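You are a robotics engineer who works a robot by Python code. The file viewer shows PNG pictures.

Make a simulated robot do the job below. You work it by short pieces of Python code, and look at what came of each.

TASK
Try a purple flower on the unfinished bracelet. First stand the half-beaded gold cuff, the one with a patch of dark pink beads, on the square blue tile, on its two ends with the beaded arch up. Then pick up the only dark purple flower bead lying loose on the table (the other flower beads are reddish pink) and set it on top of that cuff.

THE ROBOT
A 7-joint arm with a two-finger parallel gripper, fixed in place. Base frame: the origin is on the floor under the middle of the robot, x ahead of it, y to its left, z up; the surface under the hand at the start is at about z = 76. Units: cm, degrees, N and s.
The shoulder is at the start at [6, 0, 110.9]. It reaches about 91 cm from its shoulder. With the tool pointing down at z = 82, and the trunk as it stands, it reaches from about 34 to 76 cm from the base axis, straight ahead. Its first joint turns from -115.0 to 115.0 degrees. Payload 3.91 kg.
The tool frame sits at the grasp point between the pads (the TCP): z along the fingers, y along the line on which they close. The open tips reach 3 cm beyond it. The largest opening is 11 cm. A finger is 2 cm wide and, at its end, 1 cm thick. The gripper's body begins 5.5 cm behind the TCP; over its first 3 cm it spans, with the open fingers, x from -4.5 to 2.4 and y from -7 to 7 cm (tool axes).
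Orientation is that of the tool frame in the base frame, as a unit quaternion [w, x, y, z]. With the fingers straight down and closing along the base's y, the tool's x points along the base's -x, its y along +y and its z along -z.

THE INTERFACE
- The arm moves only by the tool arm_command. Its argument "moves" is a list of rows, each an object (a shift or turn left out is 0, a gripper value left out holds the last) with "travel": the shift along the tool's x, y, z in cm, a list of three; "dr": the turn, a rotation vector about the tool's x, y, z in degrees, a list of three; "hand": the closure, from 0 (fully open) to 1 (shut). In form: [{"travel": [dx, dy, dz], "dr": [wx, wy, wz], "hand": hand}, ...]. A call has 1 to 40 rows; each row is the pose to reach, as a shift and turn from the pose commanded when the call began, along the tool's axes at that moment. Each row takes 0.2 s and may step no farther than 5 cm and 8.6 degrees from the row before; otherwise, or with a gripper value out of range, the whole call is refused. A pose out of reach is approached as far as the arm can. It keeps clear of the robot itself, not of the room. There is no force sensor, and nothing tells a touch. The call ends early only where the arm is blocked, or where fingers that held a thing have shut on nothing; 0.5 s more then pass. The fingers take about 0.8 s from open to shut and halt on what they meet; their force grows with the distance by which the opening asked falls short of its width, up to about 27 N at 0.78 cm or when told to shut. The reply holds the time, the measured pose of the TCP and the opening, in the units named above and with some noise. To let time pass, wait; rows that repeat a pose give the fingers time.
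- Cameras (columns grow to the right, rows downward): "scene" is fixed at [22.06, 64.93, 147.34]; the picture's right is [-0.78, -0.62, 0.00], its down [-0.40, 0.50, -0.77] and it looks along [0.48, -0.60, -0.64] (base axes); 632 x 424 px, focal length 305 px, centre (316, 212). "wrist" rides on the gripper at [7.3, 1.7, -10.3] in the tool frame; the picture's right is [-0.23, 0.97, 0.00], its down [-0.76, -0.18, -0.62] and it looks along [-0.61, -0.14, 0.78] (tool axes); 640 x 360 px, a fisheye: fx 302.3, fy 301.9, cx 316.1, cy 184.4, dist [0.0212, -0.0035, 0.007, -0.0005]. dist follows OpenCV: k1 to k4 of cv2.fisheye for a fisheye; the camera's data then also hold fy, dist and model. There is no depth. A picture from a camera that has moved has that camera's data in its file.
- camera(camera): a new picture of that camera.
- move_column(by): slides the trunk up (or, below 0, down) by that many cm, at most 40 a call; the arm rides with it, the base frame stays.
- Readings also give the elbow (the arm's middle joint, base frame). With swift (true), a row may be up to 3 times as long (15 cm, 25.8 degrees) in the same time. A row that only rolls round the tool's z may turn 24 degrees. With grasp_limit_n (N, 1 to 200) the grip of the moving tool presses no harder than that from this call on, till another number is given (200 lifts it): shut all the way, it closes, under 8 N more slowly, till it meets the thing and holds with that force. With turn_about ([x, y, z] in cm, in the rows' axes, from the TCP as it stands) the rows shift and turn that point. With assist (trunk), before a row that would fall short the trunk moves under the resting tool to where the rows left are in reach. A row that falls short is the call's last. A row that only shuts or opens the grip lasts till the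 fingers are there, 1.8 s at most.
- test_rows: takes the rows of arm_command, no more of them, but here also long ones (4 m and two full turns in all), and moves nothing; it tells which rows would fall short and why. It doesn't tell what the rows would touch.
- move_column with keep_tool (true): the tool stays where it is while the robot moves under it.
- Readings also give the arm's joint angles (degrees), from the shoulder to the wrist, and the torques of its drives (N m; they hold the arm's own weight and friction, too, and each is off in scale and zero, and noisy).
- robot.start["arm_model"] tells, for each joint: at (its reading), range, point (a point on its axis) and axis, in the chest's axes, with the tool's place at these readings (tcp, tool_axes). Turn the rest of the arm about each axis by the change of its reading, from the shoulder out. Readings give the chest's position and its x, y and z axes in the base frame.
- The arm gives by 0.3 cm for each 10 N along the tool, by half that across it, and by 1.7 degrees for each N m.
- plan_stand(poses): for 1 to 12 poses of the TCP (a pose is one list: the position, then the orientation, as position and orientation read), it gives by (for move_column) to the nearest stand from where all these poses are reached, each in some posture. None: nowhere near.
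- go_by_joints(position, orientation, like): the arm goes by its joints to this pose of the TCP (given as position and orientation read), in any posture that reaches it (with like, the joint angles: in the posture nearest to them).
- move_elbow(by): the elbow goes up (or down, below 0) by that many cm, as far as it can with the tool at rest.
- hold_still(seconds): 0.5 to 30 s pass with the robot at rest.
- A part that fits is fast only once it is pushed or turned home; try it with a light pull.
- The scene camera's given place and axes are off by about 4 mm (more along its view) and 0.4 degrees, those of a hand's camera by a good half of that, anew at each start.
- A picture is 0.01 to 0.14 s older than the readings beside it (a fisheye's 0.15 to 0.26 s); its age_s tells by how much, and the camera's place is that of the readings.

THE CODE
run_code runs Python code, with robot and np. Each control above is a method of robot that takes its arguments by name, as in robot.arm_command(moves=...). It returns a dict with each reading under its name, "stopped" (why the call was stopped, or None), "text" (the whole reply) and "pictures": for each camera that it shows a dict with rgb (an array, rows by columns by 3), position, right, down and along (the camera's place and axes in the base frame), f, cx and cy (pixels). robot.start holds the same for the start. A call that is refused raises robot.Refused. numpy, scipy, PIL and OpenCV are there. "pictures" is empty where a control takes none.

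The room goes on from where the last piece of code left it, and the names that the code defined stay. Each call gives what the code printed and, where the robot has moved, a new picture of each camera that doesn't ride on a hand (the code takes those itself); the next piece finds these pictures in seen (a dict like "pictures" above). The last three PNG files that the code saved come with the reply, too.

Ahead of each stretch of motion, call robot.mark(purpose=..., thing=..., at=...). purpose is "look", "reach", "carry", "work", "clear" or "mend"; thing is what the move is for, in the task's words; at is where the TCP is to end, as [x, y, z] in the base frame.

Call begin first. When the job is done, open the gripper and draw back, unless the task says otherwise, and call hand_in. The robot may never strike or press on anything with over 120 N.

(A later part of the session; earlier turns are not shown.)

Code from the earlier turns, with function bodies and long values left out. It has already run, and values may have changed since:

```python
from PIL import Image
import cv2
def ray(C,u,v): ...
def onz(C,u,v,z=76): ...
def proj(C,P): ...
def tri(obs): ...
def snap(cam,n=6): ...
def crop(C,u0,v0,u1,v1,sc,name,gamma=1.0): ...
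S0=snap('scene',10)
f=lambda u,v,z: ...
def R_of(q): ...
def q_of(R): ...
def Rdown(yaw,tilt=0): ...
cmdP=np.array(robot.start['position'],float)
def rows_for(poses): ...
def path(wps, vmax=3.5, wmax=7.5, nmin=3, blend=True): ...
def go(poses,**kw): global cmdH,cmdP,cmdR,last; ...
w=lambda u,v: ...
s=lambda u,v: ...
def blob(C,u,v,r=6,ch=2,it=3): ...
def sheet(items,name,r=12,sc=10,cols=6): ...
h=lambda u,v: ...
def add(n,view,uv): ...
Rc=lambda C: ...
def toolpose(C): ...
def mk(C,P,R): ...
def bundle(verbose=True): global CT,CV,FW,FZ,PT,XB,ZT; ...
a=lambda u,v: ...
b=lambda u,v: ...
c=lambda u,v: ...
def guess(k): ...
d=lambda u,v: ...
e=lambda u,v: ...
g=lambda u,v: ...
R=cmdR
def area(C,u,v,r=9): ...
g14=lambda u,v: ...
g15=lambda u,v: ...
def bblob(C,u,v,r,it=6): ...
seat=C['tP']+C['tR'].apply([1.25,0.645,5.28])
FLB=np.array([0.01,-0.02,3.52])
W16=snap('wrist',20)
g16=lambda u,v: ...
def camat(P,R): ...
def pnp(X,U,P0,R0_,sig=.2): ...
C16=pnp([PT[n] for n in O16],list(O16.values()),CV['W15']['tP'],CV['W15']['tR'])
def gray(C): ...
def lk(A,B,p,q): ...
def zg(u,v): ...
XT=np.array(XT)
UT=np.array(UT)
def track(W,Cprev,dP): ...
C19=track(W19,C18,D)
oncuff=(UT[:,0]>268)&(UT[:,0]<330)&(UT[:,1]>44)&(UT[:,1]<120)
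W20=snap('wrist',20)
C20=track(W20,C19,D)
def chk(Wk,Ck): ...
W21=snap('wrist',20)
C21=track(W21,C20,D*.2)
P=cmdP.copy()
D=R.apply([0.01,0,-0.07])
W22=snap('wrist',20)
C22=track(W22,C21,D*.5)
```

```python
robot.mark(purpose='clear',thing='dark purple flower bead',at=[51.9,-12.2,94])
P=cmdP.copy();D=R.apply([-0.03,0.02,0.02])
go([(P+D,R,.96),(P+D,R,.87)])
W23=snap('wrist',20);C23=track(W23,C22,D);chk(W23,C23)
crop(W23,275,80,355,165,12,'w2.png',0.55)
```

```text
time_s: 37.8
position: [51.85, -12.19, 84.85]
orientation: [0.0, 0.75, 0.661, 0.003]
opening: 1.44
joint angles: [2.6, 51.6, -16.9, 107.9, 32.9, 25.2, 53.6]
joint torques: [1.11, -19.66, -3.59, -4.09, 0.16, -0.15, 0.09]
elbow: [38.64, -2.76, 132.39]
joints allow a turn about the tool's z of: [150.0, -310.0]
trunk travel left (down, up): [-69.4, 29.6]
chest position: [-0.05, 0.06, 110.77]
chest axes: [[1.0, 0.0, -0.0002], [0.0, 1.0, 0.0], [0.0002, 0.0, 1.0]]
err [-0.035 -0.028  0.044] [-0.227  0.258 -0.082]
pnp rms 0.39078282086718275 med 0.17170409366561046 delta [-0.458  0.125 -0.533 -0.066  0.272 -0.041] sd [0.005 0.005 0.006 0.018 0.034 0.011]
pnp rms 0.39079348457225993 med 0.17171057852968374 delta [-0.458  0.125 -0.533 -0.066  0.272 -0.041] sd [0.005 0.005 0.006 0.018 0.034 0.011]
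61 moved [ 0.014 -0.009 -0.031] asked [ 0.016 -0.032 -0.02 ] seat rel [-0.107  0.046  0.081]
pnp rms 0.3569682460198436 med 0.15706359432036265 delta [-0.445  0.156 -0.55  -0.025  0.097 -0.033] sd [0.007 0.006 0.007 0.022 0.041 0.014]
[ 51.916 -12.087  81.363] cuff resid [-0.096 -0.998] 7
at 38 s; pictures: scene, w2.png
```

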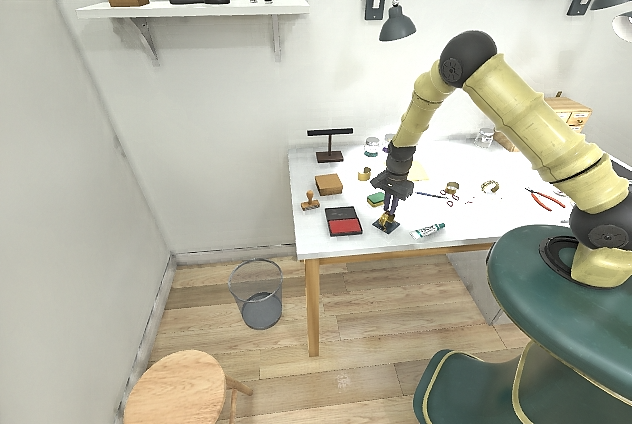

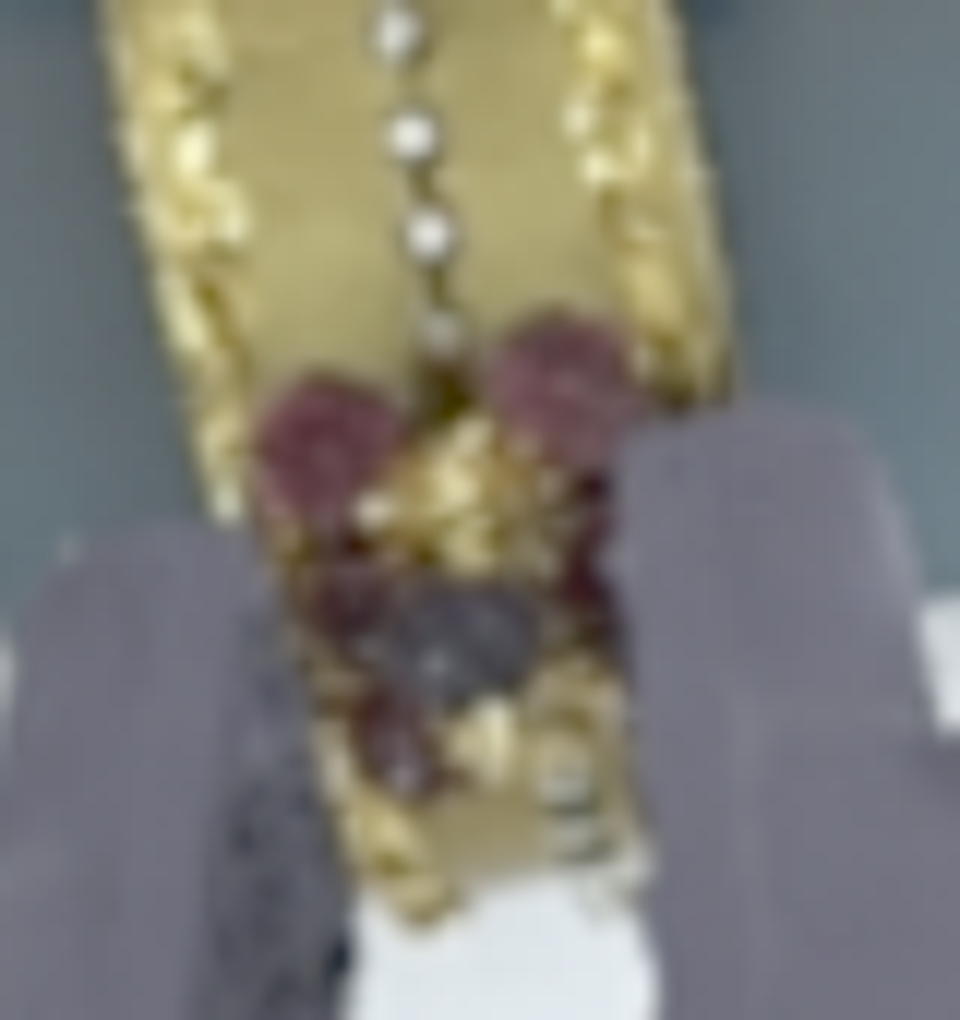

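```python
P=cmdP.copy()
robot.mark(purpose='clear',thing='dark purple flower bead',at=[float(x) for x in P+[0,0,10]])
go([(P+[0,0,z],R,hh) for z,hh in[(.4,.87),(1.3,.87),(3,.75),(5.3,.5),(7.6,.25),(9.2,.05),(10,0)]])
W24=snap('wrist',20)
crop(W24,0,0,640,360,2,'w.png',0.8)
u,v=proj(camat(*toolpose(W24)),seat)[0].astype(int)
crop(W24,u-45,max(v-50,0),u+45,v+35,11,'w2.png',0.6)
S9=snap('scene',10)
Image.fromarray(np.vstack([cv2.resize(C_['rgb'][130:260,280:580],None,fx=4,fy=4,interpolation=cv2.INTER_CUBIC) for C_ in(S0,S9)])).save('s.png')
```

```text
time_s: 39.7
position: [51.84, -12.11, 94.81]
orientation: [0.0, 0.751, 0.66, 0.001]
opening: 11.02
joint angles: [-3.1, 40.5, -25.0, 108.1, 26.8, 37.1, 59.0]
joint torques: [0.99, -18.0, -3.57, -4.51, 0.05, -0.16, 0.14]
elbow: [33.54, -0.25, 138.36]
joints allow a turn about the tool's z of: [140.0, -310.0]
trunk travel left (down, up): [-69.4, 29.6]
chest position: [-0.04, 0.07, 110.77]
chest axes: [[1.0, 0.0, -0.0003], [0.0, 1.0, -0.0001], [0.0003, 0.0001, 1.0]]
err [-0.045  0.052  0.004] [-0.076  0.086  0.08 ]
at 40 s; pictures: scene, w.png, w2.png, s.png
```

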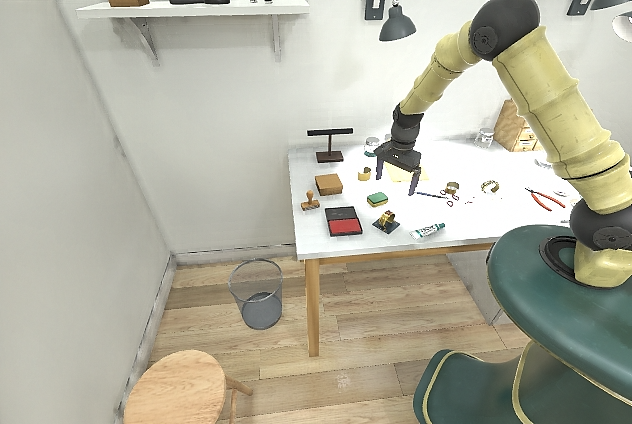

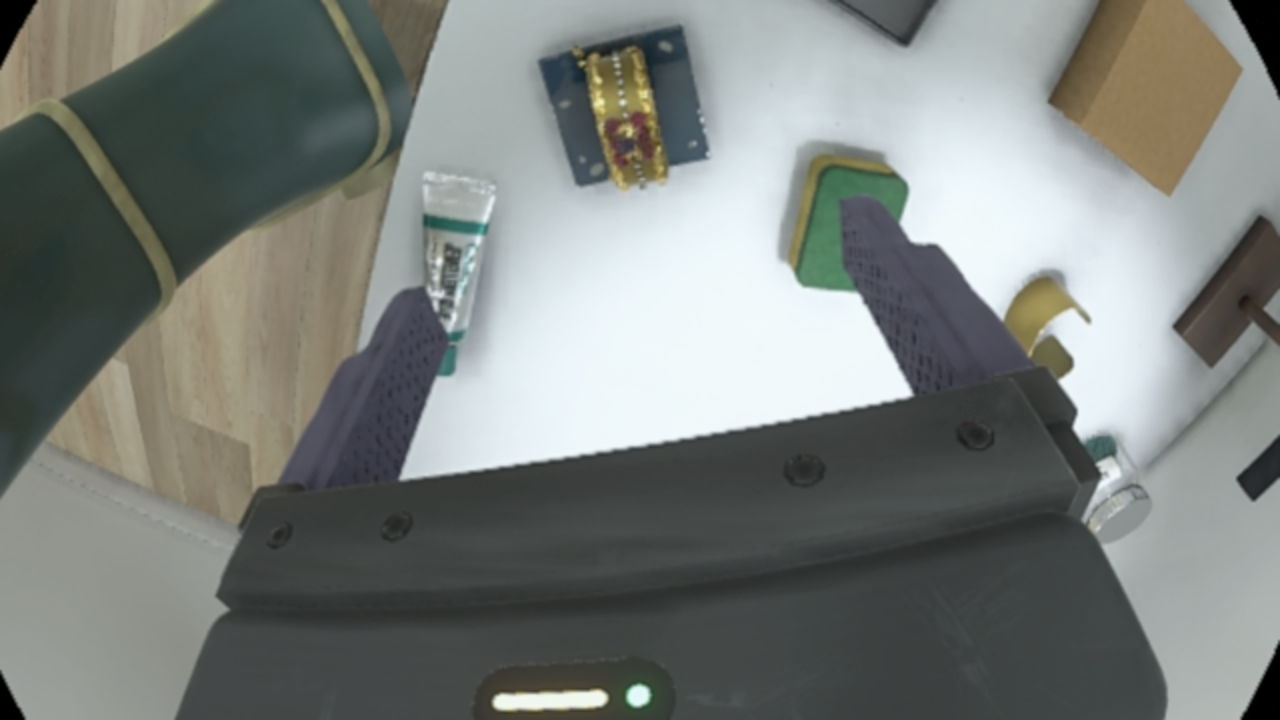

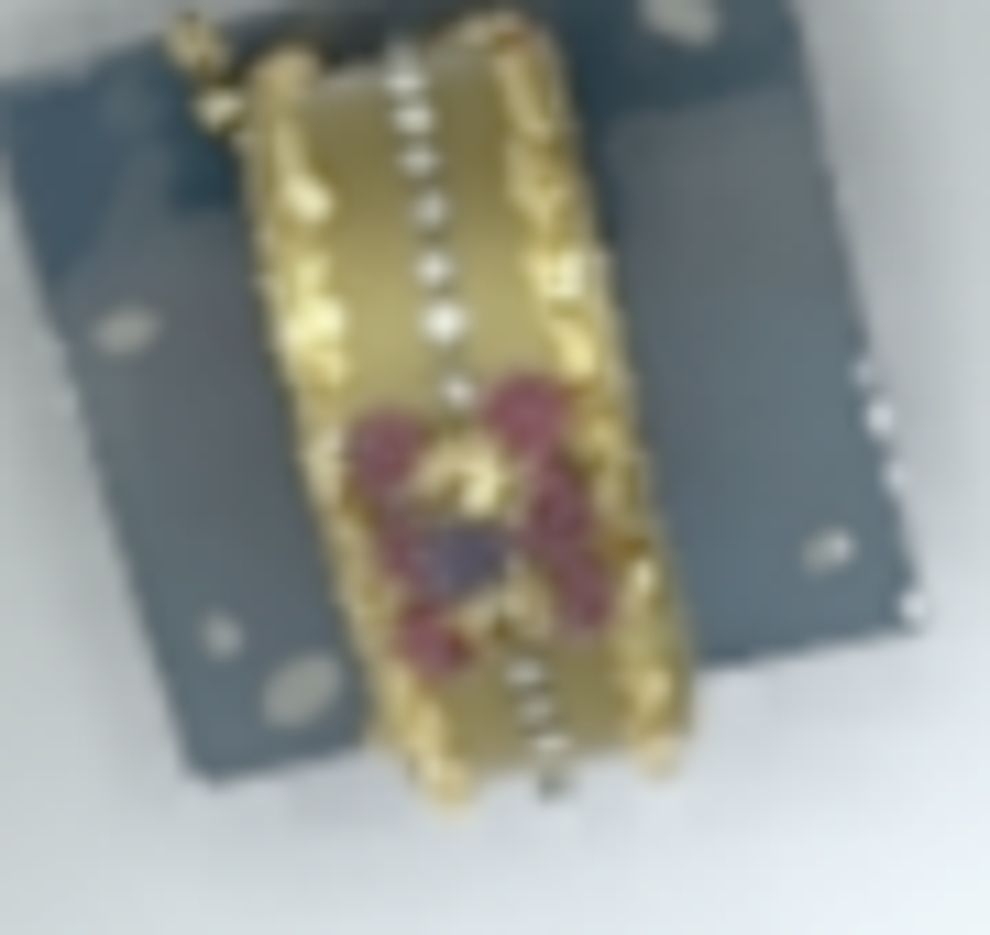

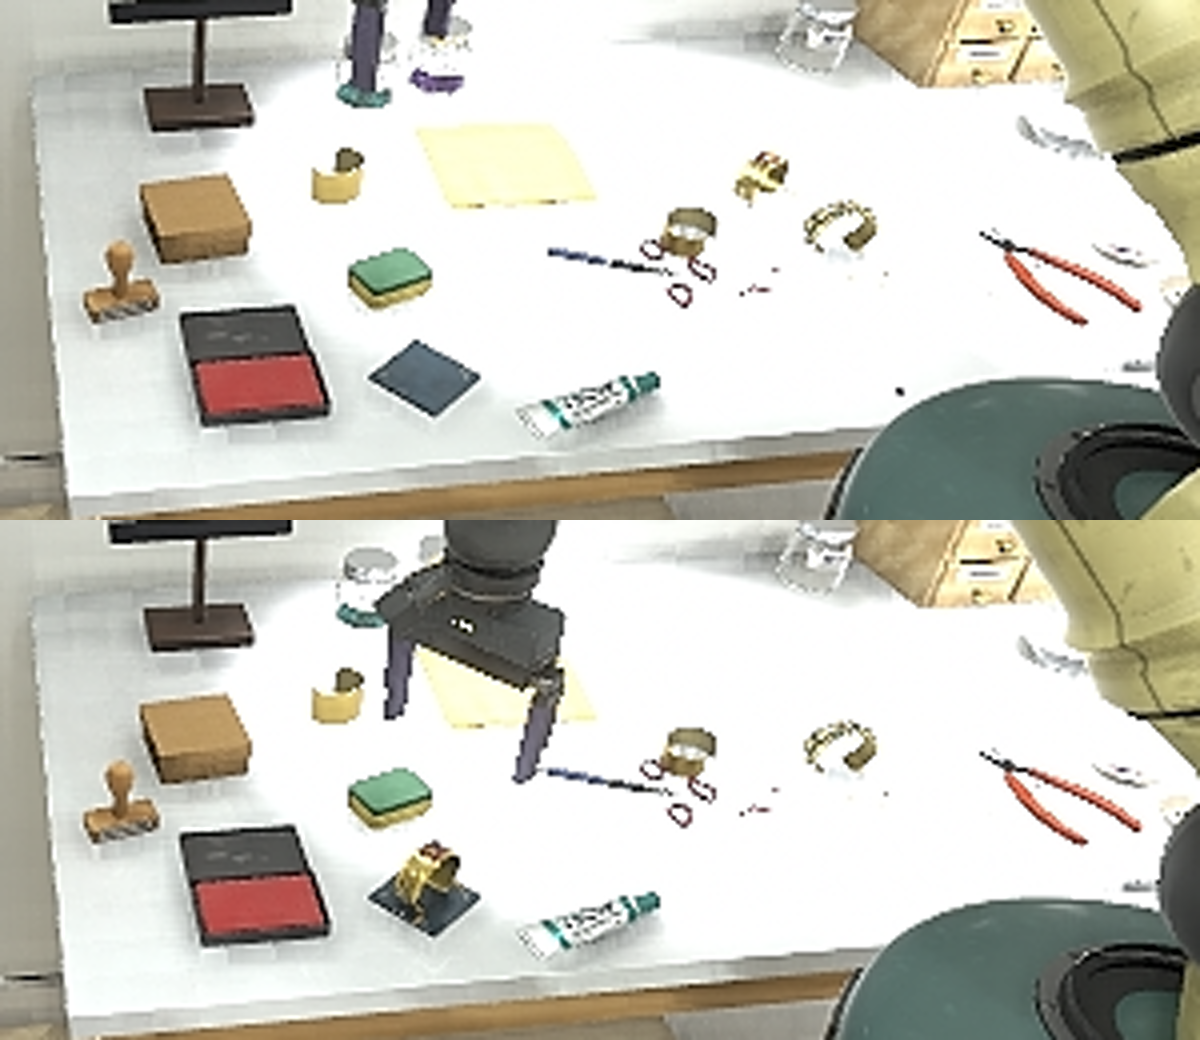

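```python
robot.hold_still(seconds=2.5)
W25=snap('wrist',20)
ims=[cv2.resize(((Wk['rgb'][v-20:v+20,u-20:u+20]/255.)**.6*255).astype(np.uint8),None,fx=16,fy=16,interpolation=cv2.INTER_CUBIC) for Wk in(W24,W25)]
Image.fromarray(np.hstack(ims)).save('a.png')
```

```text
at 42 s; pictures: scene, a.png
```

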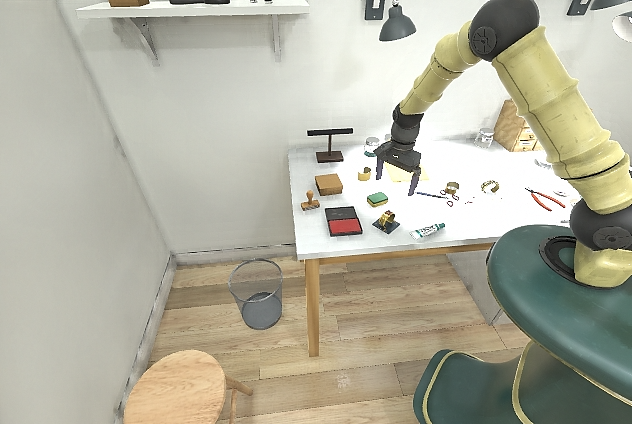

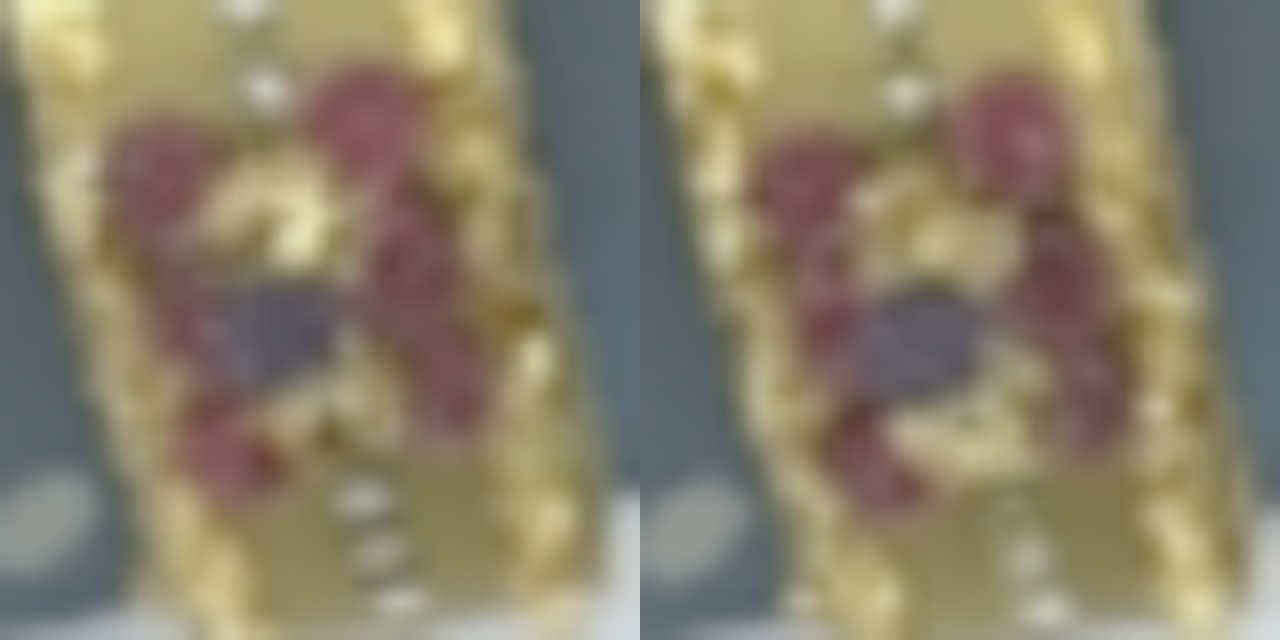

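Request:
hand_in()

```text
Handed in.
```

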